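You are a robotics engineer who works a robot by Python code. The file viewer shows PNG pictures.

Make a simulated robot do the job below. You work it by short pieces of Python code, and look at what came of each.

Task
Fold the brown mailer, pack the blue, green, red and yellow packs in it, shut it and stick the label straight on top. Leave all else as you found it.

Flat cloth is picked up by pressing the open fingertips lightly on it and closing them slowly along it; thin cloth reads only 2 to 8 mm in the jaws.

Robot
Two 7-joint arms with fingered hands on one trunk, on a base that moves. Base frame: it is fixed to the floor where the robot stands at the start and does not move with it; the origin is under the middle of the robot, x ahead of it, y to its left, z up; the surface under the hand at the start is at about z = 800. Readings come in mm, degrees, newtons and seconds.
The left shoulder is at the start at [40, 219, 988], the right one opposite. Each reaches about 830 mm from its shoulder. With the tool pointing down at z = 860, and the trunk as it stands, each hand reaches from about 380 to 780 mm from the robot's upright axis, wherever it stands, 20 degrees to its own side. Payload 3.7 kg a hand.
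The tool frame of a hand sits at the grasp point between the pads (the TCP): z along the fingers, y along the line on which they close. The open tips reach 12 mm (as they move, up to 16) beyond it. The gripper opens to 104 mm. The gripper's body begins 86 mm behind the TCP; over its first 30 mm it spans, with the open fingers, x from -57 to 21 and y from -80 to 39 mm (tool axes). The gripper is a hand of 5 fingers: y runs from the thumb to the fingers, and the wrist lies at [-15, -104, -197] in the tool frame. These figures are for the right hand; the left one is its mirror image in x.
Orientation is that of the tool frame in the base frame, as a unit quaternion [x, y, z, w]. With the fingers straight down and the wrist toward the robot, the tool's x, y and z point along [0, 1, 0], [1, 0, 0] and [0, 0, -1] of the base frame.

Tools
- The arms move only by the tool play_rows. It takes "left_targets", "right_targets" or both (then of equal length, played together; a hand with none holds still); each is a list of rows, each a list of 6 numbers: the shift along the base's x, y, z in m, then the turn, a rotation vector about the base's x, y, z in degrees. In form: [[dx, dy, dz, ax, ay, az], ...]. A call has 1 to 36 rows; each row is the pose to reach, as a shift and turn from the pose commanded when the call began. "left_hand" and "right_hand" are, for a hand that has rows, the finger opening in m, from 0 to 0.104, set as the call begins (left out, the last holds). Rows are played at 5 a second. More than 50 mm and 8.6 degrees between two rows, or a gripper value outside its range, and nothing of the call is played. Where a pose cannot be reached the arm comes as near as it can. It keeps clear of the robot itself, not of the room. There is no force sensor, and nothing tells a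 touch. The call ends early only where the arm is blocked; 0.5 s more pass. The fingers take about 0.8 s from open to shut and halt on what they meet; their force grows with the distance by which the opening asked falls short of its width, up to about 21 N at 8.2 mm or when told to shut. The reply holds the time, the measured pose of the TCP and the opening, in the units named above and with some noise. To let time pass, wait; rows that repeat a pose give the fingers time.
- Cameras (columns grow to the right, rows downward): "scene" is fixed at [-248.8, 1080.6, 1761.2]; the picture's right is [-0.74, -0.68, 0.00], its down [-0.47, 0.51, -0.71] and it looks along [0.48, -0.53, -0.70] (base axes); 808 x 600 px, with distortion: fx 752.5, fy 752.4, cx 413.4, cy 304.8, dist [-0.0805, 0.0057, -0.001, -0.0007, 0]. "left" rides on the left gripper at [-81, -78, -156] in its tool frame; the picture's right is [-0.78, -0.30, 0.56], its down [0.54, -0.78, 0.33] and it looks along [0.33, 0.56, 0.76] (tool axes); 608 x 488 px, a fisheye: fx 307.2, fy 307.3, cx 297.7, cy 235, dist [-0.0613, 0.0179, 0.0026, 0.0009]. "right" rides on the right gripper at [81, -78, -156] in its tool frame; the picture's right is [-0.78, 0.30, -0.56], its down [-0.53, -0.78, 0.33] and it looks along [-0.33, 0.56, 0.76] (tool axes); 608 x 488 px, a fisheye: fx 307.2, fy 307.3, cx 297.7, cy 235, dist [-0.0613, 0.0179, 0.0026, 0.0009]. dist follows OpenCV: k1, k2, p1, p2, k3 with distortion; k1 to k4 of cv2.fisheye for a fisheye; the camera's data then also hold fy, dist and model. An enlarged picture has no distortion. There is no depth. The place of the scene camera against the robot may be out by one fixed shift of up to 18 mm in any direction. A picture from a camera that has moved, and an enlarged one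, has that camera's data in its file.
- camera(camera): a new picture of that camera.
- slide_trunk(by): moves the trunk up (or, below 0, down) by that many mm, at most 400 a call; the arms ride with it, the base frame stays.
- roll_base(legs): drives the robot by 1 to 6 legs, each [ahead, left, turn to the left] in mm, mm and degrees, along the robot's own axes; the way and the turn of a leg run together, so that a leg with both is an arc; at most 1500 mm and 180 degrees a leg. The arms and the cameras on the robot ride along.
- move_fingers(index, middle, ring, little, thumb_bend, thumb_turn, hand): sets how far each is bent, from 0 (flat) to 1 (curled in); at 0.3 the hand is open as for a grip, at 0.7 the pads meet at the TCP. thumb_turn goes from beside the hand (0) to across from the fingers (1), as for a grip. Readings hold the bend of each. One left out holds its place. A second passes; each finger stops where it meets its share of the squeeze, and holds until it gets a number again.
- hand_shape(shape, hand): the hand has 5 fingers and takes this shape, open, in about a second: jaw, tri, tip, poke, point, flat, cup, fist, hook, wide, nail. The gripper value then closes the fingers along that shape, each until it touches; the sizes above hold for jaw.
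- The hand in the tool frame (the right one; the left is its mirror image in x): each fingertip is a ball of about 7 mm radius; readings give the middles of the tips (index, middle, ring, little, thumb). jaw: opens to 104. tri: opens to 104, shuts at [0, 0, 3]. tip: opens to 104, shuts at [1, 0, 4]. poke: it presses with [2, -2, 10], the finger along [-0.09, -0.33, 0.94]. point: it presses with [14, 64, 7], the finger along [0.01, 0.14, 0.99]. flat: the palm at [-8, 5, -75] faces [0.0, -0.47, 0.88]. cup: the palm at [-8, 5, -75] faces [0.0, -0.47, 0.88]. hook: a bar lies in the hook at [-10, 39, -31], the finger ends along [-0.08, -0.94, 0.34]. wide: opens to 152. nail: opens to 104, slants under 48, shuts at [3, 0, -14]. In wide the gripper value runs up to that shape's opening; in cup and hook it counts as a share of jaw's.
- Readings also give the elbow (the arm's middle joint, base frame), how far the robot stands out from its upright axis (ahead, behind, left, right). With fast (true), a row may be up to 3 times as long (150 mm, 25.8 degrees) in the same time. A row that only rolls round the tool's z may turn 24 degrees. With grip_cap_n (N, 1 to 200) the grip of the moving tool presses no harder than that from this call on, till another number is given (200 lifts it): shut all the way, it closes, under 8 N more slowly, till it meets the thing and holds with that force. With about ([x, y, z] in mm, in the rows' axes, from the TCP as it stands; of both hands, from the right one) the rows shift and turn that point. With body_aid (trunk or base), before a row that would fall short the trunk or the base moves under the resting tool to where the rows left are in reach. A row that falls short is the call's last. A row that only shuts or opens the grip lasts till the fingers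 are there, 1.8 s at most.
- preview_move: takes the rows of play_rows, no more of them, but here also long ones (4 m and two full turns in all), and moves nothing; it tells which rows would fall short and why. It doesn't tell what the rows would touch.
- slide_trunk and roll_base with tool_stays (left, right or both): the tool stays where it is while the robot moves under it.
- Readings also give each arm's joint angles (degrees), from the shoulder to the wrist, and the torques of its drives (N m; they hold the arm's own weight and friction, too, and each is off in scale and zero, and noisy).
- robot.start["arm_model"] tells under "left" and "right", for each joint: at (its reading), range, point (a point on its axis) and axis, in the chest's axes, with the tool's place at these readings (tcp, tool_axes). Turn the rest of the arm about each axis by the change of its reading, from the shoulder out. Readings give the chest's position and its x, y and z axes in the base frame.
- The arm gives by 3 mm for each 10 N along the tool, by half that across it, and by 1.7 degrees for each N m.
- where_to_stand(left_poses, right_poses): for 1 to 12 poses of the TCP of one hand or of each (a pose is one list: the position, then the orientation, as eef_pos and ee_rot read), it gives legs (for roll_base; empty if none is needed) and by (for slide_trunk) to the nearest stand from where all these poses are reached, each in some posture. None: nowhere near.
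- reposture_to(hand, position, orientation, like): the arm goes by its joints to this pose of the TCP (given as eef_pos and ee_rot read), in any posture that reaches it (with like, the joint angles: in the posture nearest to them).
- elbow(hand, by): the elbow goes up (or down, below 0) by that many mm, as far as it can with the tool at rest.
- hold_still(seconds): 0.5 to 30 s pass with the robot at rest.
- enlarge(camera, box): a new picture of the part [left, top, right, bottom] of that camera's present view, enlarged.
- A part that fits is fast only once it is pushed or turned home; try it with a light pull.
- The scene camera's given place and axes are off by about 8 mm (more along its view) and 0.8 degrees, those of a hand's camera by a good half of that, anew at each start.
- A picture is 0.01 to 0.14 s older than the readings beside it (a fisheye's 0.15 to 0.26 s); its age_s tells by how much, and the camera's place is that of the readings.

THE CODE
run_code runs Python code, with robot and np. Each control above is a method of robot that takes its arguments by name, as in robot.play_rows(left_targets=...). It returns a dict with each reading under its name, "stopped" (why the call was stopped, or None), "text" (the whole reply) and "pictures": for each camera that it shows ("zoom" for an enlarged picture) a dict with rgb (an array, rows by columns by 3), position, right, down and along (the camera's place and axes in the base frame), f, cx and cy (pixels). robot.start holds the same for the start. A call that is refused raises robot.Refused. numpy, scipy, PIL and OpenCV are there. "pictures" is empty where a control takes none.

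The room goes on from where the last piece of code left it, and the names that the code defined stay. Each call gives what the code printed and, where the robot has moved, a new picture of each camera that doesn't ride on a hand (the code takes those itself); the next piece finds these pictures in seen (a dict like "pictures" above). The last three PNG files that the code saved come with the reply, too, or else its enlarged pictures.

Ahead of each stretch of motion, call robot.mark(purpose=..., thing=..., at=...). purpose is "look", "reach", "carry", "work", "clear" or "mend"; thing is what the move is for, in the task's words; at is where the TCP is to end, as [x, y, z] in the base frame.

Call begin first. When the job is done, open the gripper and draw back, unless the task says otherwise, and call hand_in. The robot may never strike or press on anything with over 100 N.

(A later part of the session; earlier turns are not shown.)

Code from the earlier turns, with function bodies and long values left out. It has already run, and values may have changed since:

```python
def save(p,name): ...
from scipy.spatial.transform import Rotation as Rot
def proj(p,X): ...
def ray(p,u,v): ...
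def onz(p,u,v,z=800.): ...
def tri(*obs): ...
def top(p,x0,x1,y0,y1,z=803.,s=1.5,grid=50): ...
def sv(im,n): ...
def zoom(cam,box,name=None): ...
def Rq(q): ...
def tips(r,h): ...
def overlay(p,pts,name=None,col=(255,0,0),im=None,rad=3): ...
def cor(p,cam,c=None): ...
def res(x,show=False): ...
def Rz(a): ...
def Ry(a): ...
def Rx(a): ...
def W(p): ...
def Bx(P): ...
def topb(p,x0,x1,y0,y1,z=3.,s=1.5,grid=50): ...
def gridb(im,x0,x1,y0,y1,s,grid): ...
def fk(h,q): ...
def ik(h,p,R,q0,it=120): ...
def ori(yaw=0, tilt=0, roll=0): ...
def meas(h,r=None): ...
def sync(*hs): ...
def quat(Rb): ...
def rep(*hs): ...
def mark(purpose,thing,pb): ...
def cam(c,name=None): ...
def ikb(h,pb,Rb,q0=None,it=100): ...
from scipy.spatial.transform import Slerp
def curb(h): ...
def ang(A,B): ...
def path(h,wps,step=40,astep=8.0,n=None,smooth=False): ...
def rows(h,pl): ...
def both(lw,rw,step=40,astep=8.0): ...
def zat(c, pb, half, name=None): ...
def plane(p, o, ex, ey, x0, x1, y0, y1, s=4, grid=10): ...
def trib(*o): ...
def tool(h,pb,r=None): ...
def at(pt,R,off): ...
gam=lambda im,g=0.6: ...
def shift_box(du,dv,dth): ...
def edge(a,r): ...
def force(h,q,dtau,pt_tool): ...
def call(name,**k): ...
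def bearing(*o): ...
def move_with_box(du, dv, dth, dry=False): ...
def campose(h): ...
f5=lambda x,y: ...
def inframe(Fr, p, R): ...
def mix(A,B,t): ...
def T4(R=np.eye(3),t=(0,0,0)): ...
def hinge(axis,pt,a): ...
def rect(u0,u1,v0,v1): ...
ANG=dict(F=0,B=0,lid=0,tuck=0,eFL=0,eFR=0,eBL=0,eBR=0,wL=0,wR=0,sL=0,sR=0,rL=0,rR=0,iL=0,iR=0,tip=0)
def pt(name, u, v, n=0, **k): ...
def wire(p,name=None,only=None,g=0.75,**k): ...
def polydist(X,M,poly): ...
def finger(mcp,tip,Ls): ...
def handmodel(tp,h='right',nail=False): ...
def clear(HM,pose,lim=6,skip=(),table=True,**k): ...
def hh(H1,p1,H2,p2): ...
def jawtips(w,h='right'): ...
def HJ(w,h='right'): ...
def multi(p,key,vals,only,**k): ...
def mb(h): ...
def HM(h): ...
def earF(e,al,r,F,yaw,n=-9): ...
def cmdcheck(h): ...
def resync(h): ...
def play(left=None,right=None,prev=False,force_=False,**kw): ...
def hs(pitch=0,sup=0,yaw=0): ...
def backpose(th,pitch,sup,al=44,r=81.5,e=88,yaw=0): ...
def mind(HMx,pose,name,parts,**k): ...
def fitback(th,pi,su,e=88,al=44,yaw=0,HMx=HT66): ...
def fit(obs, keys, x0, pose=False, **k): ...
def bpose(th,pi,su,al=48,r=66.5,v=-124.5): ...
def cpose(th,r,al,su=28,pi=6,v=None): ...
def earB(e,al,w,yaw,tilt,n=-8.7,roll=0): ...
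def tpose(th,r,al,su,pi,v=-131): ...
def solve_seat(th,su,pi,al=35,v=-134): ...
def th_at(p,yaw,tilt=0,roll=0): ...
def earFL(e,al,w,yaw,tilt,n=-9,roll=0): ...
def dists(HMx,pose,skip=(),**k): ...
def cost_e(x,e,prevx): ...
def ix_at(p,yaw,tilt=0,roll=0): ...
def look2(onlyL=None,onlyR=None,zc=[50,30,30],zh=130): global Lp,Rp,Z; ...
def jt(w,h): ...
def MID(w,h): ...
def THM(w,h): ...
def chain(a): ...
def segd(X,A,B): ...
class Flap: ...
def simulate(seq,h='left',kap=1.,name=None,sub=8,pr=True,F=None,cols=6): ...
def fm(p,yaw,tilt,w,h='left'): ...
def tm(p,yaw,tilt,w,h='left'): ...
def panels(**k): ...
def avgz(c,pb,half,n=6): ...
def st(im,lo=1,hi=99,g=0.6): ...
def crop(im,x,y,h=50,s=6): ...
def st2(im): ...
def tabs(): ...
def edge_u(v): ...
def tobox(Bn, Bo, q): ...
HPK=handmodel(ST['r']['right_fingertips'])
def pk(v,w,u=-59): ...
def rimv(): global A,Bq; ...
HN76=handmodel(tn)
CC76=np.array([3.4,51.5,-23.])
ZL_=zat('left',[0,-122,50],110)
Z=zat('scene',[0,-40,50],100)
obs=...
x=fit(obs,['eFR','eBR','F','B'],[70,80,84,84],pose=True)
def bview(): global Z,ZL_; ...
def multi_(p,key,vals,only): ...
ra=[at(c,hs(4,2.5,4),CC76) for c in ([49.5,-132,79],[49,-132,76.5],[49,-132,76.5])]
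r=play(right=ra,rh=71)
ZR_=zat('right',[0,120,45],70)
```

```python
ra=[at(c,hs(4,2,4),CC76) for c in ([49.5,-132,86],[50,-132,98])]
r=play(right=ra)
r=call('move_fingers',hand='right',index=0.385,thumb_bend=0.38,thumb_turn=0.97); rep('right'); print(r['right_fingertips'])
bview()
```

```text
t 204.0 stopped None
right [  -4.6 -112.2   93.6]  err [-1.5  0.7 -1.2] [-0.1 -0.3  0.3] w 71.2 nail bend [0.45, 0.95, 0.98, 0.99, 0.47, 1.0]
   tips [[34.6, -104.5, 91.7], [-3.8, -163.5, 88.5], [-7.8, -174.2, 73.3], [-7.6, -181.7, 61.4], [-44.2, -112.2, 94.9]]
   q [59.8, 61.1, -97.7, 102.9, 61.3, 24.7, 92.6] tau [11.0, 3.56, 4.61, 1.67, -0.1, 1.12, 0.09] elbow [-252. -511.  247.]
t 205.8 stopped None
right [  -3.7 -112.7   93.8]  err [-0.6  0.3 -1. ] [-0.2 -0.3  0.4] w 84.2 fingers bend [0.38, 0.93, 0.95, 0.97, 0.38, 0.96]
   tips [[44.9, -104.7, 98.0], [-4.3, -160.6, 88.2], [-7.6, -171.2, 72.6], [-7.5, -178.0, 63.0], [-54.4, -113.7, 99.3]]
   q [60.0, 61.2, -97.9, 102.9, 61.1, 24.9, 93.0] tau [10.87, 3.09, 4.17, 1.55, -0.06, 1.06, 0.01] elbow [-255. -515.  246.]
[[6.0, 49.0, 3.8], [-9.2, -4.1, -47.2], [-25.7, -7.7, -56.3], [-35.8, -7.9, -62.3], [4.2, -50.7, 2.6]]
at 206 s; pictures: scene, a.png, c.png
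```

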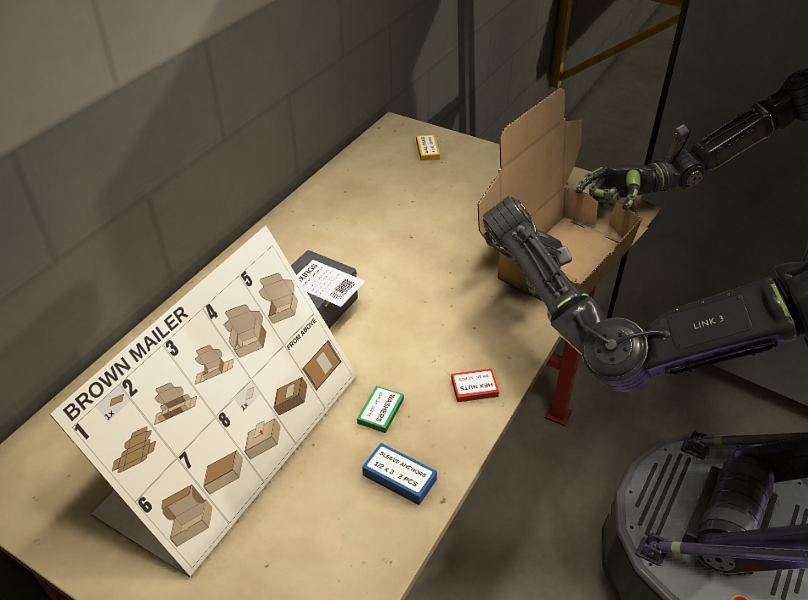

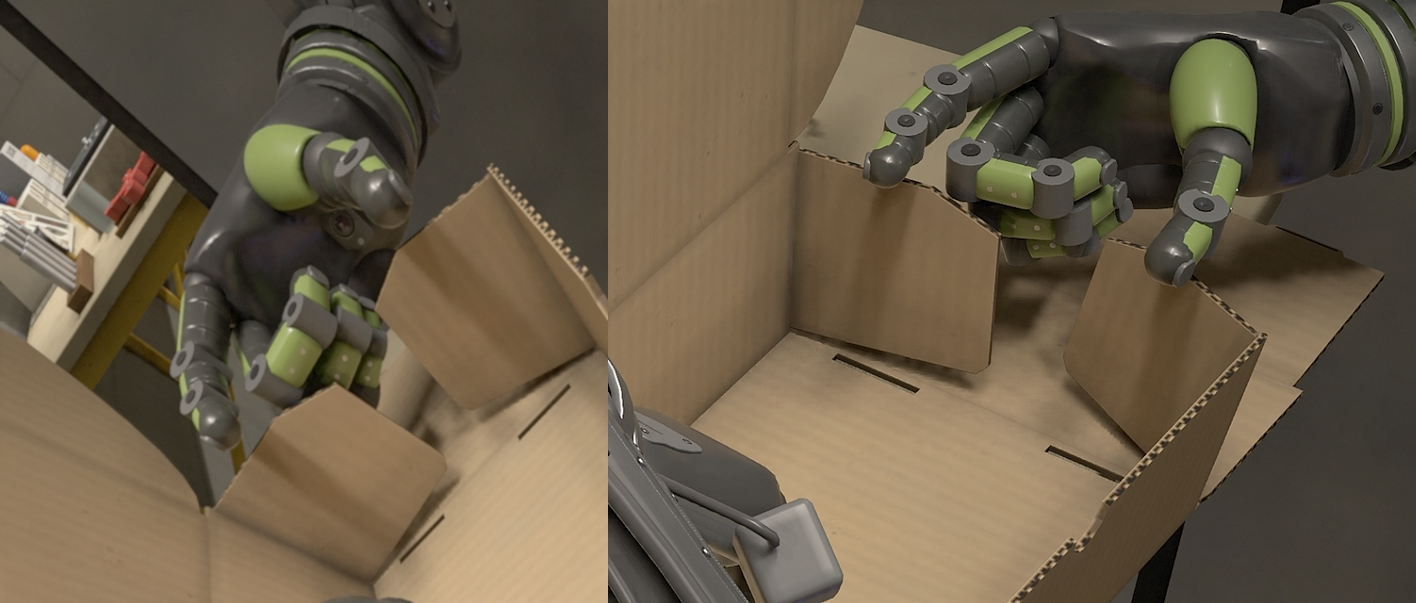

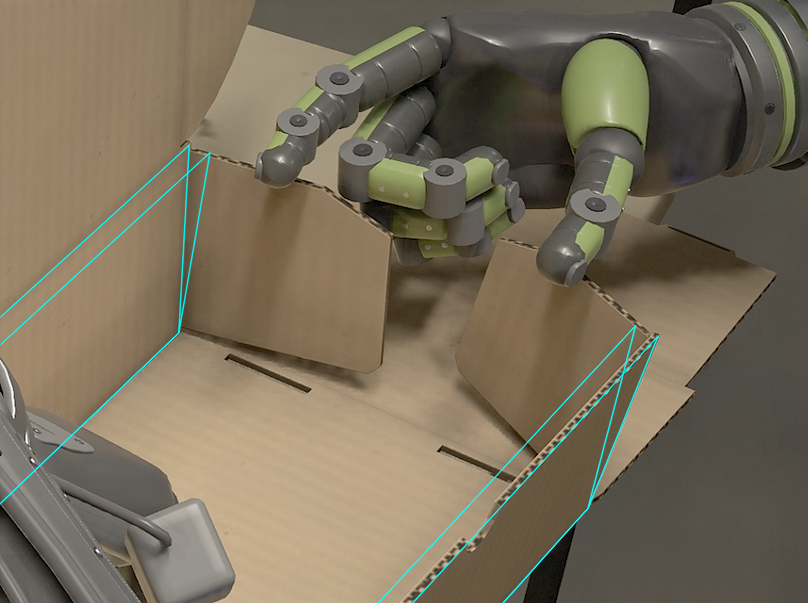

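```python
obs=[(Z,'eFR',-140,-197.5,500,239),(Z,'eFR',-85,-197.5,456,360),(Z,'F',-157,-122.5,655,336),(Z,'B',157,-122.5,188,145),(Z,'eBR',140,-197.5,390,236),(Z,'eBR',85,-197.5,381,366),(Z,'floor',78,-121,183,328),(Z,'iR',-74,-285.5,775,273),
(ZL_,'eFR',-140,-197.5,374,305),(ZL_,'F',-157,-122.5,493,168),(ZL_,'B',157,-122.5,207,508),(ZL_,'eBR',140,-197.5,333,385),(ZL_,'eBR',85,-197.5,446,462),(ZL_,'floor',78,-121,374,582)]
x=fit(obs,['eFR','eBR','F','B'],[70,80,84,84],pose=True)
ANG.update(eFR=x[0],eBR=x[1],F=x[2],B=x[3])
HR_=HM('right'); n_,A_=HR_
def cross(q,parts,v):
    X=q[0]+A_[:,:3]@q[1].T; T=X[np.isin(n_,parts)]; return T[np.argmin(abs(T[:,1]-v))].round(1)
for p,su,y in (([-4,-112,94],0,4),([-4,-112,84],0,4),([-4,-112,77],0,4),([-4,-114,77],0,7),([-4,-118,77],0,7)):
    q=(np.array(p,float),hs(4,su,y)); print(p,clear(HR_,q,lim=6),cross(q,['idx2','idx3'],-128),cross(q,['th2','th3'],-133))
```

```text
{'eFR': np.float64(66.2), 'eBR': np.float64(84.5), 'F': np.float64(83.7), 'B': np.float64(83.9), 'du': np.float64(2.3), 'dv': np.float64(-0.7), 'dth': np.float64(-0.7)} [ 0.5 -0.7  0.1 -0.6  0.4 -0.1  0.5 -1.2  0.4 -0.4 -0.7  1.3 -0.9  1.9
  1.8  1.8 -0.6  1.3 -2.  -1.4 -0.6  1.4  0.3 -0.1  0.2 -1.2  0.3  3.6
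  0.2 -0.1 -0.2]
[-4, -112, 94] ['eFR-ring2 6'] [  51.8 -126.9  102.5] [ -55.1 -135.    99.1]
[-4, -112, 84] ['eFR-ring2 5', 'eFR-ring3 6', 'eFR-th2 1', 'eFR-th3 2', 'eBR-idx2 5'] [  51.8 -126.9   92.5] [ -55.1 -135.    89.1]
[-4, -112, 77] ['eFR-ring2 4', 'eFR-ring3 5', 'eFR-th2 -6', 'eFR-th3 -4', 'eBR-idx2 -2', 'eBR-idx3 1'] [  51.8 -126.9   85.5] [ -55.1 -135.    82.1]
[-4, -114, 77] ['eFR-th2 -6', 'eFR-th3 -4', 'eBR-idx2 -2', 'eBR-idx3 2'] [  53.  -129.9   85.9] [ -54.  -135.1   81.8]
[-4, -118, 77] ['eFR-th2 -4', 'eFR-th3 -5', 'eBR-idx2 -3', 'eBR-idx3 -1'] [  52.5 -130.    85.5] [ -54.2 -134.7   81.6]
at 206 s; pictures: none, as the robot has not moved
```

```python
ra=[(np.array([-3,-114,w],float),hs(4,3.2,5)) for w in (85,79,74,70,69)]
r=play(right=ra); print(r['right_fingertips'])
bview()
```

```text
t 207.3 stopped None
right [  -1.1 -112.3   78. ]  err [1.9 1.7 9. ] [ 0.3 -1.3  0.5] w 81.0 fingers bend [0.38, 0.93, 0.95, 0.97, 0.37, 0.97]
   tips [[46.6, -102.4, 82.3], [-0.8, -160.2, 72.1], [-3.9, -170.7, 56.4], [-3.8, -177.4, 46.7], [-49.1, -112.4, 82.1]]
   q [60.3, 59.0, -100.4, 98.6, 57.2, 28.0, 97.0] tau [4.48, 3.89, -2.14, -0.09, -0.63, -2.06, -0.38] elbow [-248. -505.  243.]
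[[6.2, 48.3, 4.8], [-9.2, -4.1, -47.2], [-25.7, -7.7, -56.3], [-35.8, -7.9, -62.3], [2.8, -47.9, 4.3]]
at 207 s; pictures: scene, a.png, c.png
```

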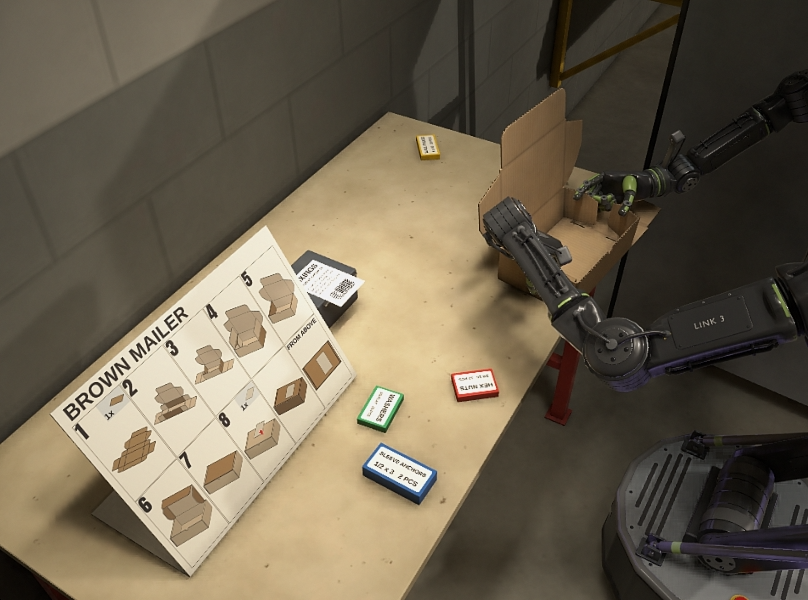

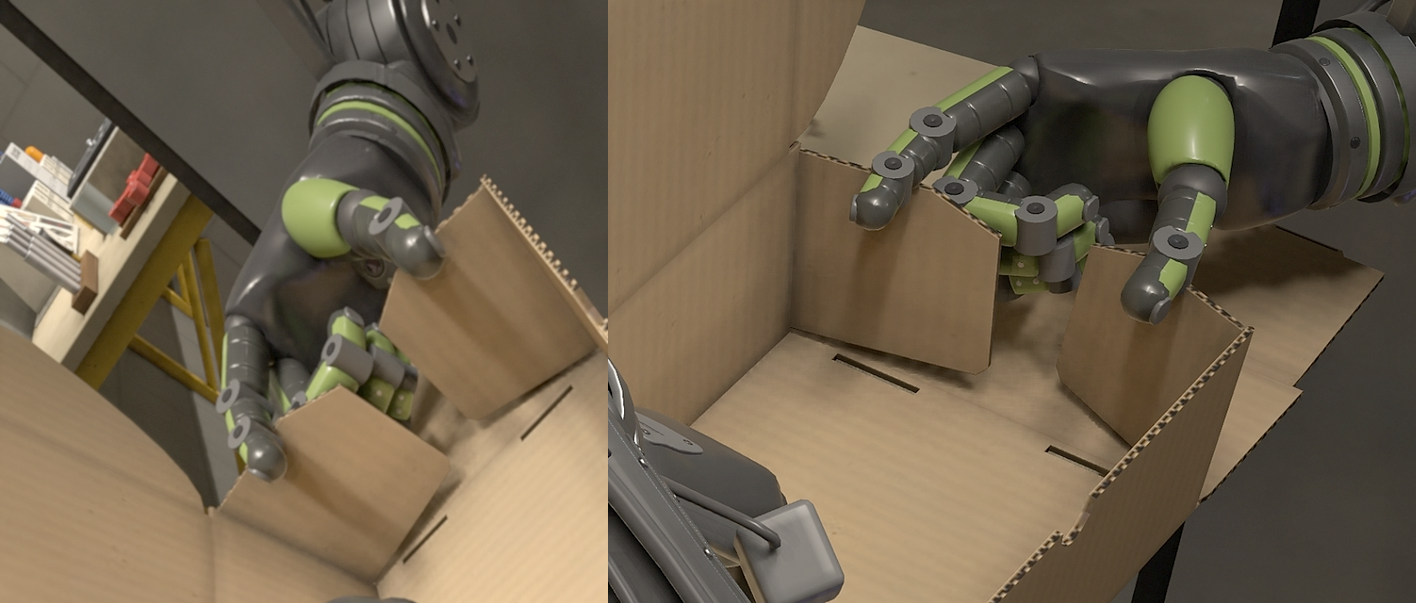

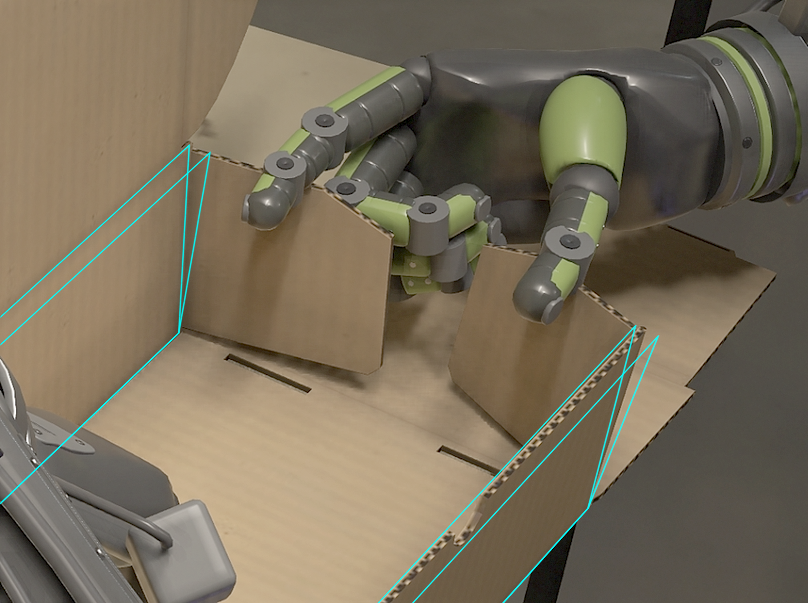

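```python
r=call('move_fingers',hand='right',index=0.465); rep('right'); print(r['right_fingertips'])
bview()
ZR_=zat('right',[0,120,45],70); sv(st(ZR_['rgb'],g=.6),'b.png')
```

```text
t 208.3 stopped None
right [  -0.3 -114.3   72.4]  err [ 2.7 -0.3  3.4] [ 0.1 -0.8  0.7] w 78.8 fingers bend [0.43, 0.93, 0.95, 0.97, 0.39, 0.94]
   tips [[41.0, -104.5, 80.0], [0.1, -162.2, 66.6], [-3.1, -172.8, 51.0], [-3.0, -179.5, 41.3], [-51.9, -117.2, 82.9]]
   q [60.2, 58.9, -100.6, 98.5, 57.2, 27.9, 97.3] tau [7.15, 3.51, 0.21, 0.71, -0.52, -0.85, -0.27] elbow [-248. -505.  243.]
[[9.7, 41.7, 5.0], [-9.2, -4.1, -47.2], [-25.7, -7.7, -56.3], [-35.8, -7.9, -62.3], [8.4, -52.1, 1.6]]
at 208 s; pictures: scene, a.png, c.png, b.png
```

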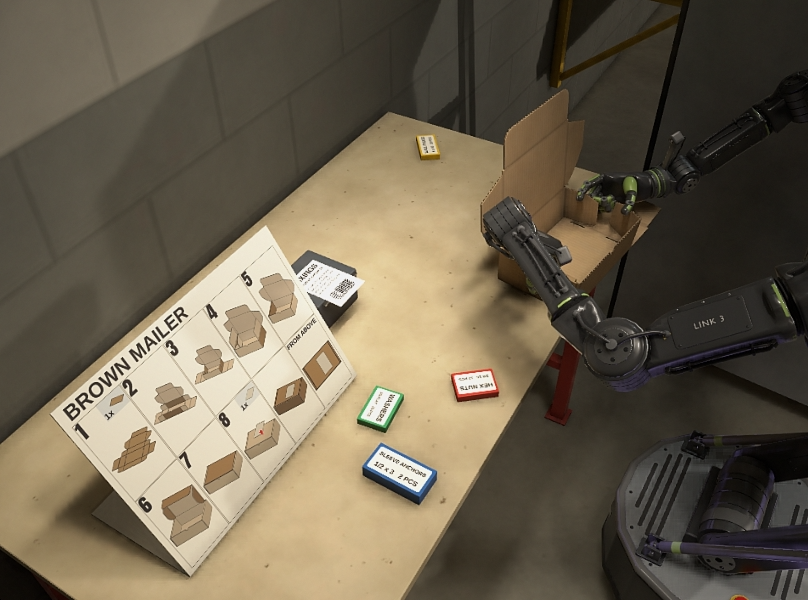

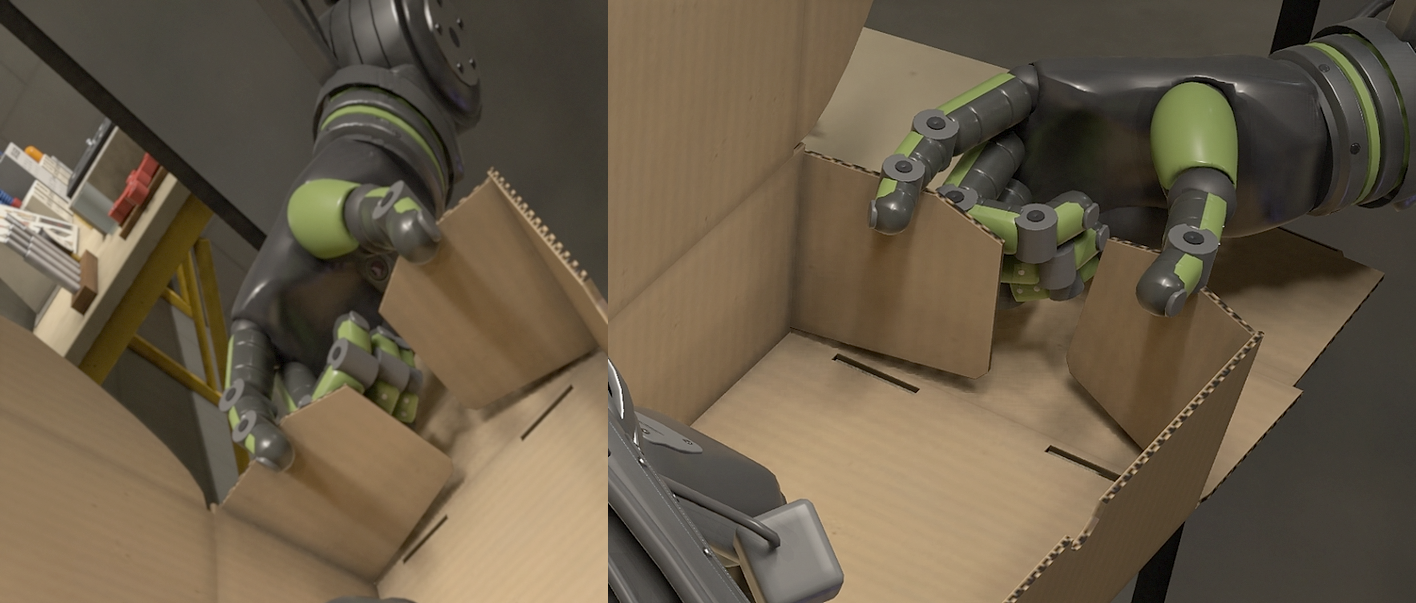

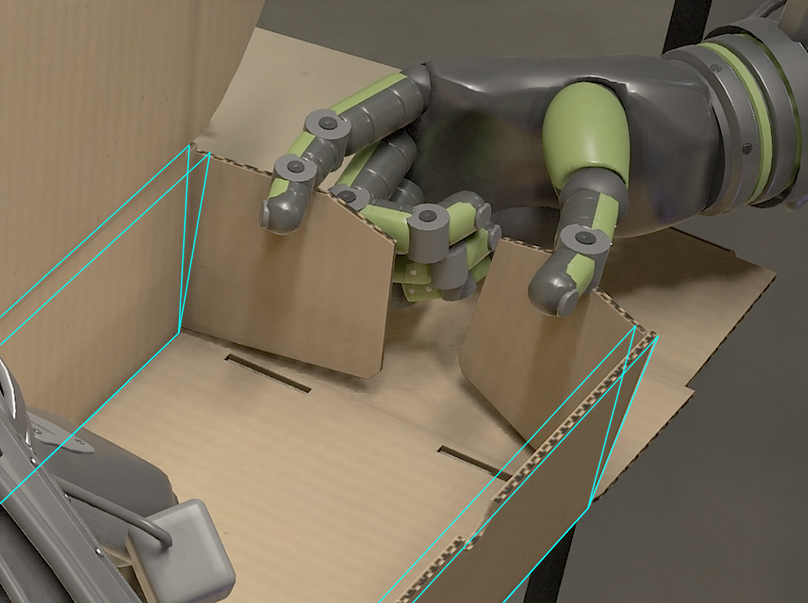

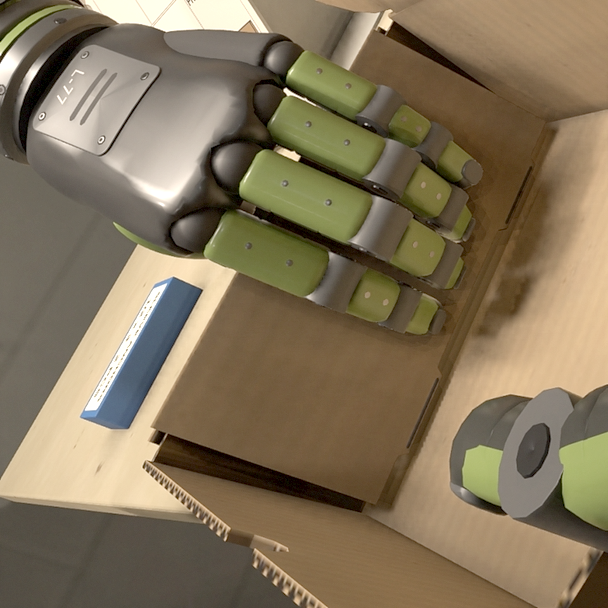

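```python
ra=[(np.array([-3,-114,w],float),hs(4,3.8,5)) for w in (65,62,61,61)]
r=play(right=ra); print(r['right_fingertips'])
bview()
ZR_=zat('right',[0,120,45],70); sv(st(ZR_['rgb'],g=.6),'b.png')
```

```text
t 209.6 stopped None
right [   0.8 -113.2   73.1]  err [ 3.8  0.8 12.1] [ 0.5 -0.3  0.4] w 71.5 fingers bend [0.45, 0.93, 0.95, 0.97, 0.37, 0.98]
   tips [[39.6, -103.5, 81.1], [0.9, -161.1, 67.1], [-2.7, -171.6, 51.4], [-2.8, -178.3, 41.7], [-47.2, -112.9, 79.9]]
   q [60.5, 58.4, -100.9, 97.6, 56.9, 28.0, 98.9] tau [0.18, 3.08, -5.81, -0.82, -1.63, -3.37, -1.05] elbow [-243. -503.  241.]
[[10.7, 39.0, 5.4], [-9.2, -4.1, -47.2], [-25.7, -7.7, -56.3], [-35.8, -7.9, -62.3], [4.2, -48.1, 4.6]]
at 210 s; pictures: scene, a.png, c.png, b.png
```

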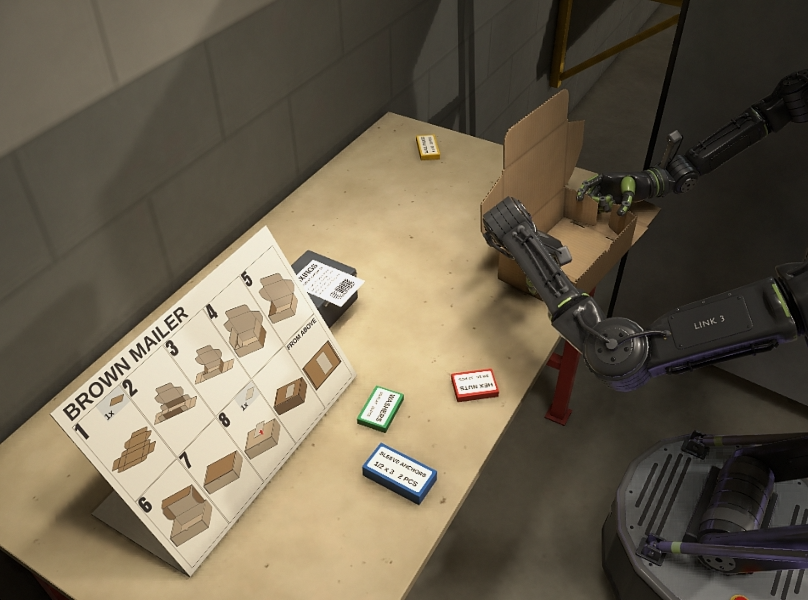

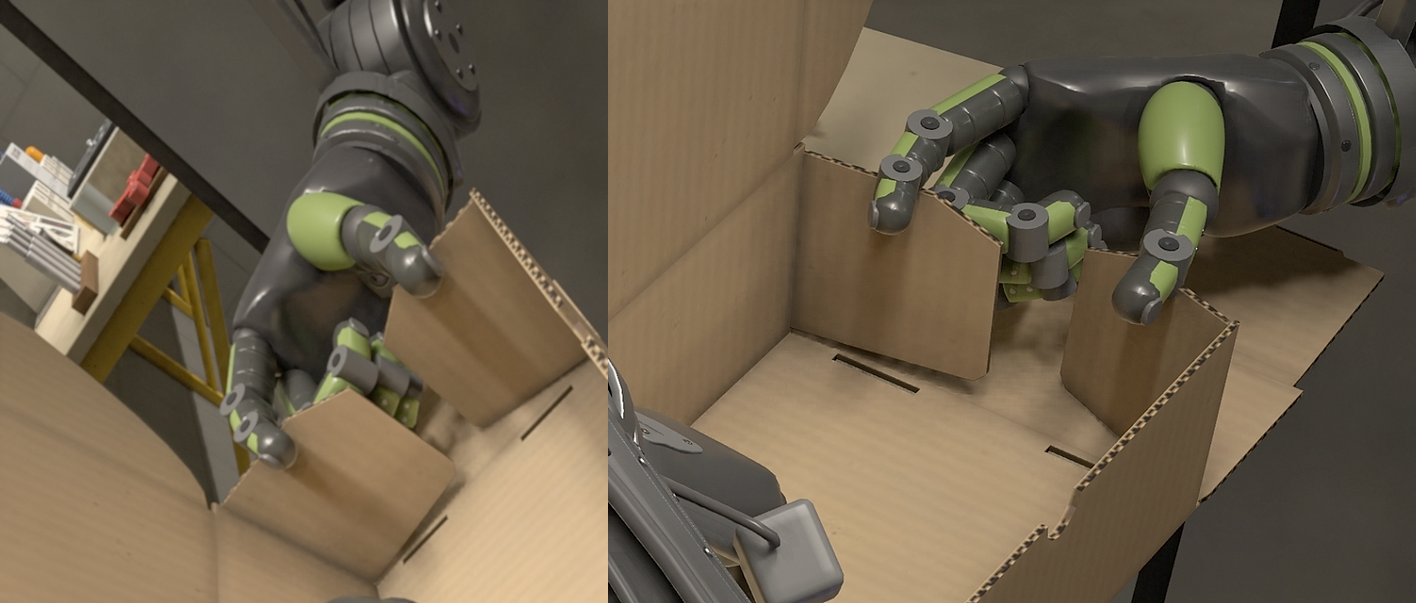

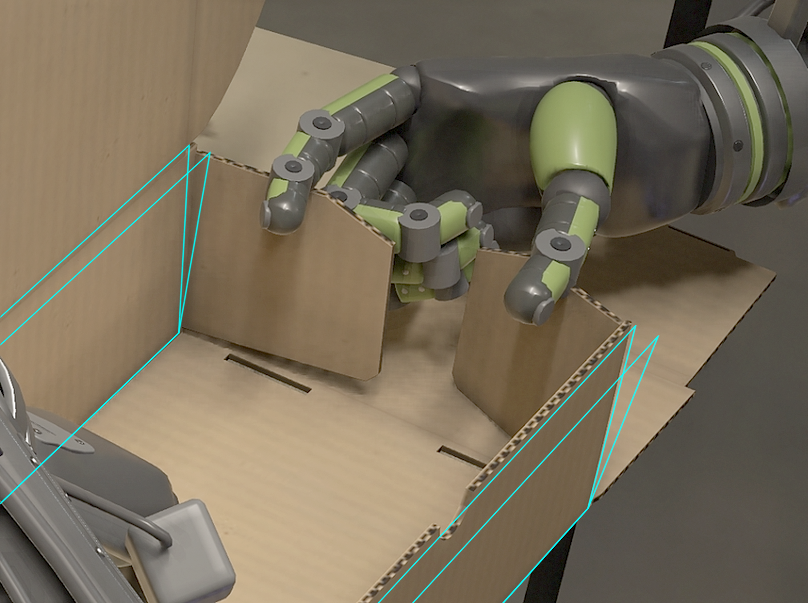

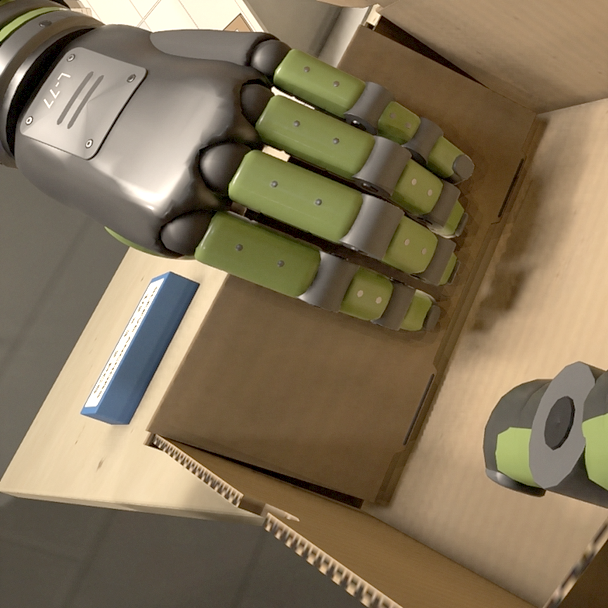

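```python
shift_box(2.3,-0.7,-0.7); p0,R0=curb('left'); pr,Rr=curb('right'); print(p0,pr)
la=[(np.array([p0[0],p0[1]+9.5*t,28.5]),ori(-90,0)) for t in np.arange(1,13)/12]
mark('work','brown mailer: left inner wall tabs',la[-1][0])
r=play(left=la,right=[(pr+[-2.2,0,0.5],Rr)],lh=0); print(r['left_fingertips'])
tabs(); ANG.update(F=89,B=89,sL=90,rL=72,iL=108)
ZR_=zat('right',[0,120,45],70); sv(st(ZR_['rgb'],g=.6),'b.png')
```

```text
{'c': array([282.81721047,  26.61895444, 800.        ]), 'th': np.float64(3.7597832193031797)}
[ -8.37391613 117.93065218  28.5       ] [  -3.91541826 -113.35629449   61.        ]
t 212.4 stopped None
left [ -7.3 126.4  28.6]  err [ 1.  -1.   0.1] [ 0.   0.1 -0.4] w 14.7 jaw bend [0.67, 0.66, 0.65, 0.66, 0.67, 1.0]
   tips [[-12.7, 113.1, 25.1], [2.5, 111.4, 26.1], [20.5, 111.7, 29.6], [36.0, 111.4, 40.5], [-7.0, 131.4, 28.7]]
   q [55.0, 30.3, -49.9, 76.7, 89.1, -84.1, -63.5] tau [17.58, 3.35, 6.08, 2.28, 0.07, 0.21, 0.04] elbow [-263.  342.  181.]
right [  -3.1 -113.3   72.7]  err [ 3.1  0.1 11.2] [ 0.2 -0.1  0.5] w 75.4 fingers bend [0.44, 0.93, 0.95, 0.97, 0.38, 0.98]
   tips [[36.1, -103.4, 80.3], [-2.4, -161.2, 66.9], [-5.9, -171.8, 51.3], [-6.0, -178.5, 41.6], [-53.3, -115.8, 78.4]]
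   q [60.5, 59.0, -100.9, 98.5, 57.0, 27.4, 98.7] tau [0.39, 2.85, -4.44, -0.93, -1.41, -2.74, -1.03] elbow [-240. -509.  244.]
[[-5.2, 13.4, 3.5], [10.0, 15.0, 2.5], [28.0, 14.5, -1.1], [43.4, 14.7, -12.0], [0.3, -5.0, -0.1]]
at 212 s; pictures: scene, a.png, b.png
```

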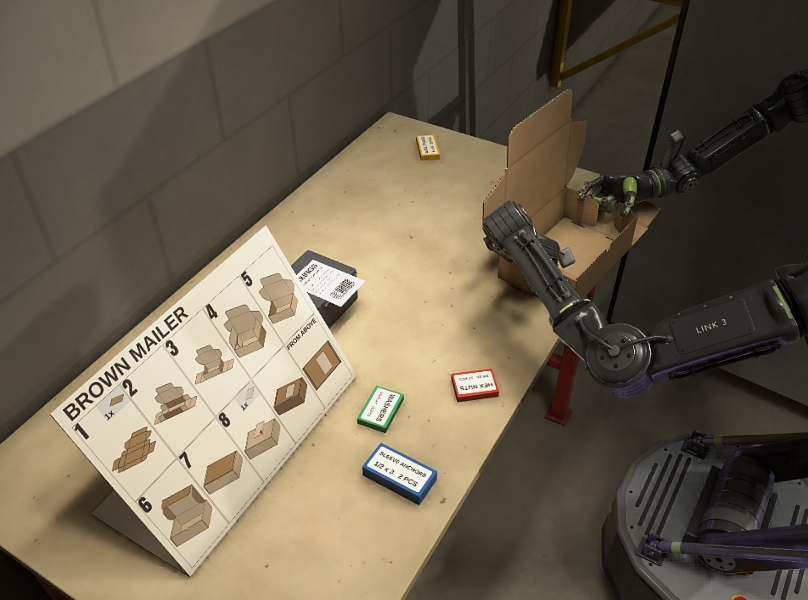

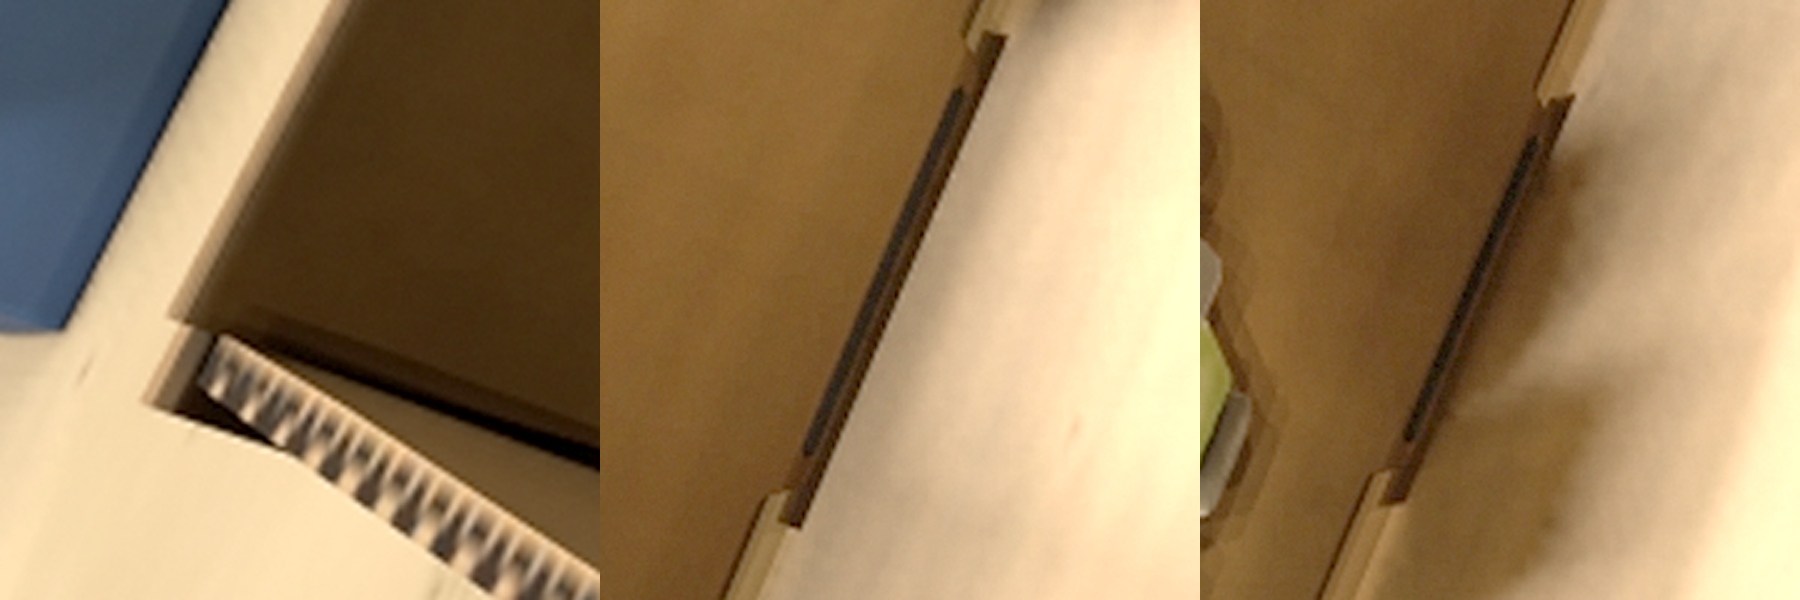

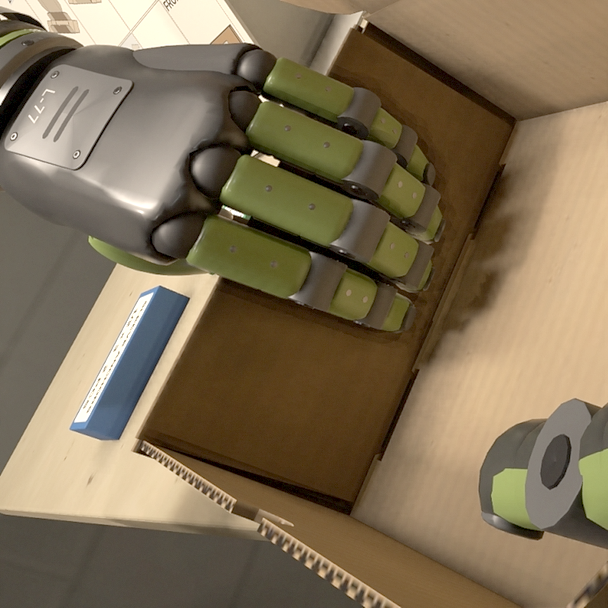

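```python
ra=[(np.array([-5,-114,w],float),hs(4,3.8,5)) for w in (72,84)]+[(np.array([-9,-122,118.]),hs(10,4,3))]
mark('clear','brown mailer: right ears',ra[-1][0])
r=play(right=ra)
r=call('hand_shape',shape='poke',hand='right')
qw=curb('right'); Rt=pk(116,108,-62); sl=Slerp([0,1],Rot.from_matrix([Rt[1],qw[1]]))
ra=path('right',[((-25,-65,138),sl(0.7).as_matrix()),((-58,40,138),sl(0.25).as_matrix()),Rt],smooth=True)
HLn=HM('left'); print([hh(HPK,q,HLn,mb('left')) for q in ra],[clear(HPK,q,lim=10) for q in ra])
mark('reach','brown mailer: left rim',ra[-1][0])
r=play(right=ra); rep('left')
A=zat('left',[-65,120,85],50); Bq=zat('right',[-70,120,80],35)
sv(np.hstack([wire(A,only=['rL','F']),wire(Bq,only=['rL','F'])]),'a.png')
Z=zat('scene',[0,0,50],110); wire(Z,'c.png',only=['floor','F','B','sL','sR','iR'])
```

```text
t 213.8 stopped None
right [  -7.8 -122.6  117.4]  err [ 1.2 -0.6 -0.6] [ 0.1 -0.1  0.3] w 72.2 fingers bend [0.47, 0.93, 0.95, 0.96, 0.37, 0.96]
   tips [[29.6, -113.5, 123.0], [-9.1, -170.8, 116.8], [-13.0, -182.9, 102.4], [-13.4, -190.6, 93.5], [-56.8, -122.3, 125.9]]
   q [63.6, 66.9, -95.4, 110.8, 66.4, 13.2, 88.8] tau [9.74, 2.67, 4.93, 2.11, -0.03, 1.11, -0.11] elbow [-267. -534.  270.]
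['idx3-idx1 182', 'idx3-idx1 168', 'idx3-idx1 153', 'idx3-idx1 136', 'idx3-idx1 119', 'idx3-idx1 103', 'idx3-idx1 87', 'idx3-idx1 72', 'idx3-idx1 57', 'idx3-palm 41', 'idx3-palm 28', 'idx3-palm 26'] [[], [], [], [], [], [], [], [], [], [], [], []]
t 219.5 stopped None
right [-63.4 115.4 109.3]  err [-0.4  1.9 -0.7] [-0.5  0.3  0.4] w 0.0 poke bend [0.71, 0.93, 0.95, 0.96, 1.0, 1.0]
   tips [[-62.8, 118.8, 106.2], [-83.0, 94.7, 148.0], [-82.5, 78.7, 154.1], [-81.0, 66.1, 159.8], [-86.4, 110.8, 143.7]]
   q [48.4, 6.1, -74.9, 114.8, -9.8, -87.7, 63.3] tau [11.98, -2.88, 3.52, 3.61, -0.85, 0.47, -0.01] elbow [-185. -253.  127.]
t 219.5 stopped None
left [ -8.  129.7  27.2]  err [ 0.3  2.3 -1.3] [ 0.   0.1 -0.1] w 11.2 jaw bend [0.66, 0.68, 0.67, 0.69, 0.68, 1.0]
   tips [[-12.7, 117.0, 24.4], [3.0, 118.5, 24.7], [19.7, 116.2, 27.6], [34.0, 118.6, 39.4], [-8.3, 135.9, 26.6]]
   q [55.0, 30.5, -49.8, 77.2, 89.0, -84.2, -63.0] tau [17.12, 1.92, 6.15, 3.35, 0.66, 0.38, 0.02] elbow [-264.  343.  180.]
at 220 s; pictures: scene, a.png, c.png
```

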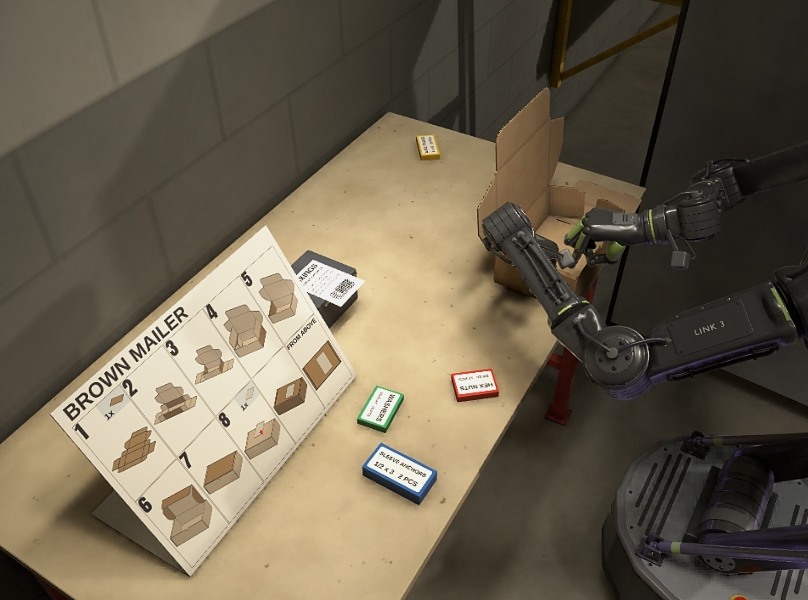

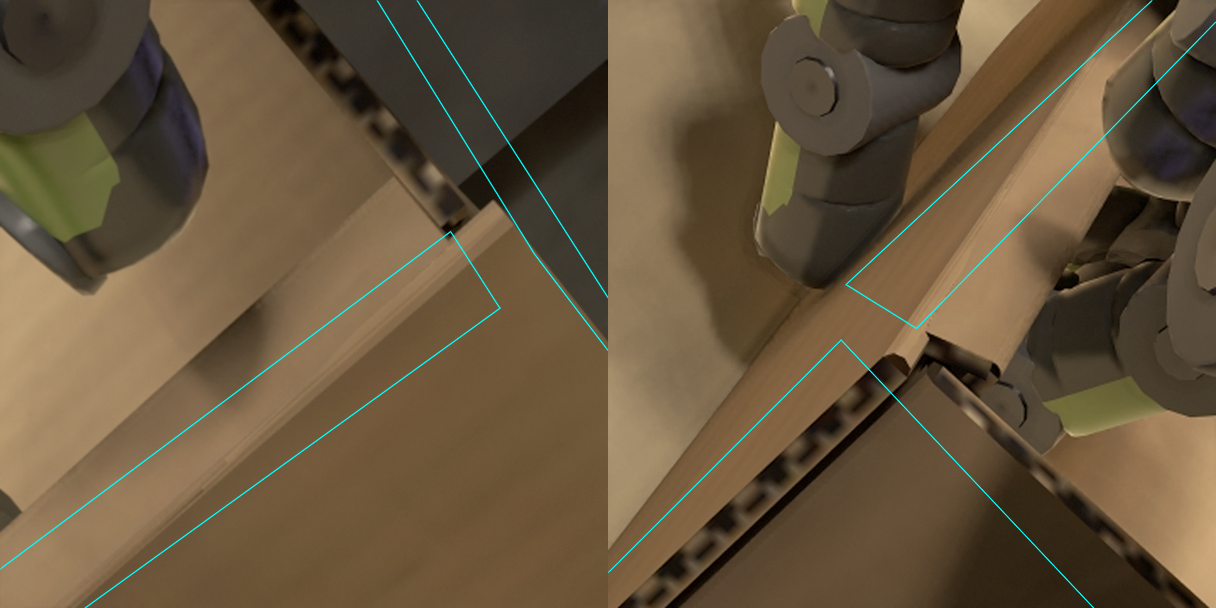

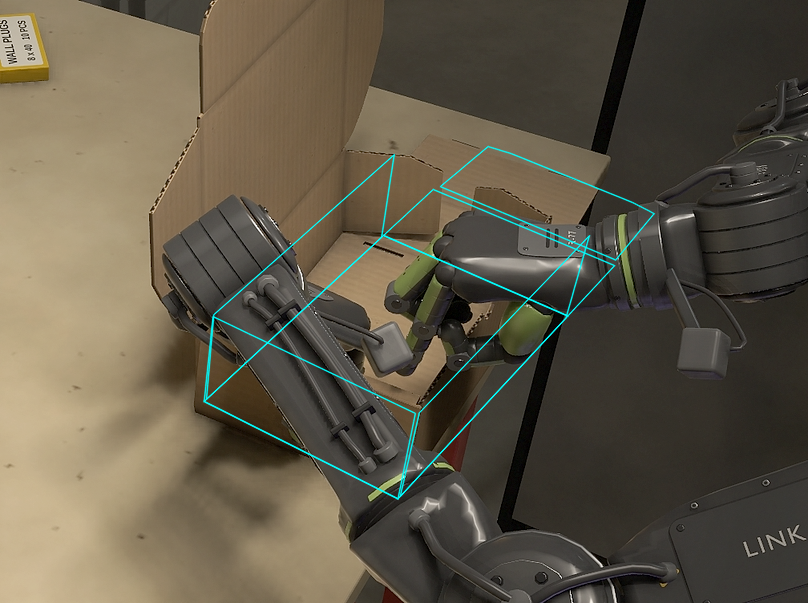

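```python
ZL_=zat('left',[-80,122,45],110)
obs=[(A,'sL',-81,204,503,210),(A,'rL',-76,211,398,185),(Bq,'sL',-81,204,290,362),(Bq,'rL',-76,211,386,372),(Z,'sL',81,125.5,196,410),(Z,'B',157,-122.5,345,151),(Z,'floor',78,-121,340,231),(Z,'iR',74,-285.5,428,136)]
x=fit(obs,['sL','B'],[90,88],pose=True)
print(trib((A,395,179),(Bq,390,366)),trib((A,497,202),(Bq,292,354)))
wire(ZL_,'a.png',only=['F','sL'])
```

```text
{'sL': np.float64(91.3), 'B': np.float64(85.5), 'du': np.float64(14.4), 'dv': np.float64(4.7), 'dth': np.float64(6.8)} [-0.2 -0.1 -0.5  0.4 -0.9  0.8 -0.8  0.5 -2.6  0.3  0.2 -2.3  0.8  2.2
 -0.2 -1.9  1.4  0.5  2. ]
(array([-75.3, 112.2,  83.7]), [0.5, 0.5]) (array([-80.6, 118.5,  81.8]), [0.4, 0.4])
at 220 s; pictures: a.png
```

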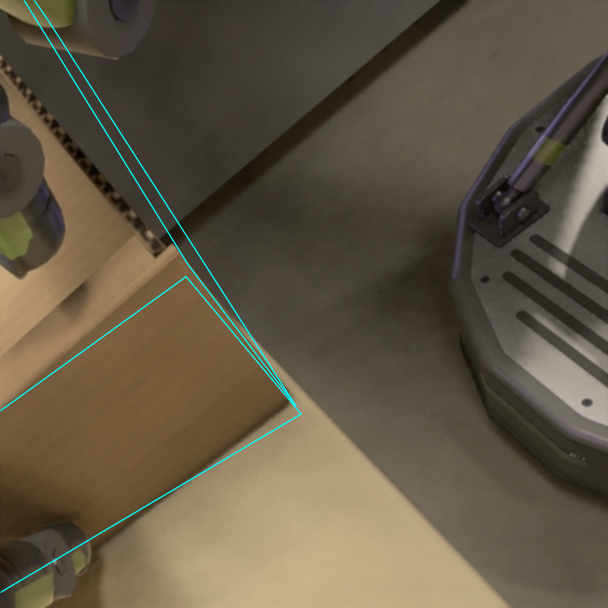

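```python
shift_box(*x[-3:]); rep()
Z=zat('scene',[75,-122,45],35); Z2=zat('scene',[80,122,45],35)
a=multi(Z,'B',[85,90],['B','floor']); b=multi(Z2,'B',[85,90],['B','sL'])
sv(np.hstack([a,b]),'a.png')
A=zat('left',[-65,120,85],50); Bq=zat('right',[-70,120,80],35)
sv(np.hstack([wire(A,only=['rL','F']),wire(Bq,only=['rL','F'])]),'b.png')
```

```text
{'c': array([296.91119423,  32.29657207, 800.        ]), 'th': np.float64(10.534493500680123)}
t 219.5 stopped None
left [ -7.6 126.7  27.2]  err [ 0.6  2.2 -1.3] [ 0.   0.1 -0.1] w 11.2 jaw bend [0.66, 0.68, 0.67, 0.69, 0.68, 1.0]
   tips [[-13.7, 114.7, 24.4], [2.1, 114.3, 24.7], [18.4, 110.1, 27.6], [32.8, 110.8, 39.4], [-7.1, 132.9, 26.6]]
   q [55.0, 30.5, -49.8, 77.2, 89.0, -84.2, -63.0] tau [17.12, 1.92, 6.15, 3.35, 0.66, 0.38, 0.02] elbow [-237.  369.  180.]
right [-64.2 119.1 109.3]  err [-0.2  2.  -0.7] [-0.4  0.4  0.4] w 0.0 poke bend [0.71, 0.93, 0.95, 0.96, 1.0, 1.0]
   tips [[-63.3, 122.3, 106.2], [-86.2, 100.8, 148.0], [-87.5, 84.8, 154.1], [-87.6, 72.1, 159.8], [-87.6, 117.2, 143.7]]
   q [48.4, 6.1, -74.9, 114.8, -9.8, -87.7, 63.3] tau [11.98, -2.88, 3.52, 3.61, -0.85, 0.47, -0.01] elbow [-228. -232.  127.]
at 220 s; pictures: a.png, b.png
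```

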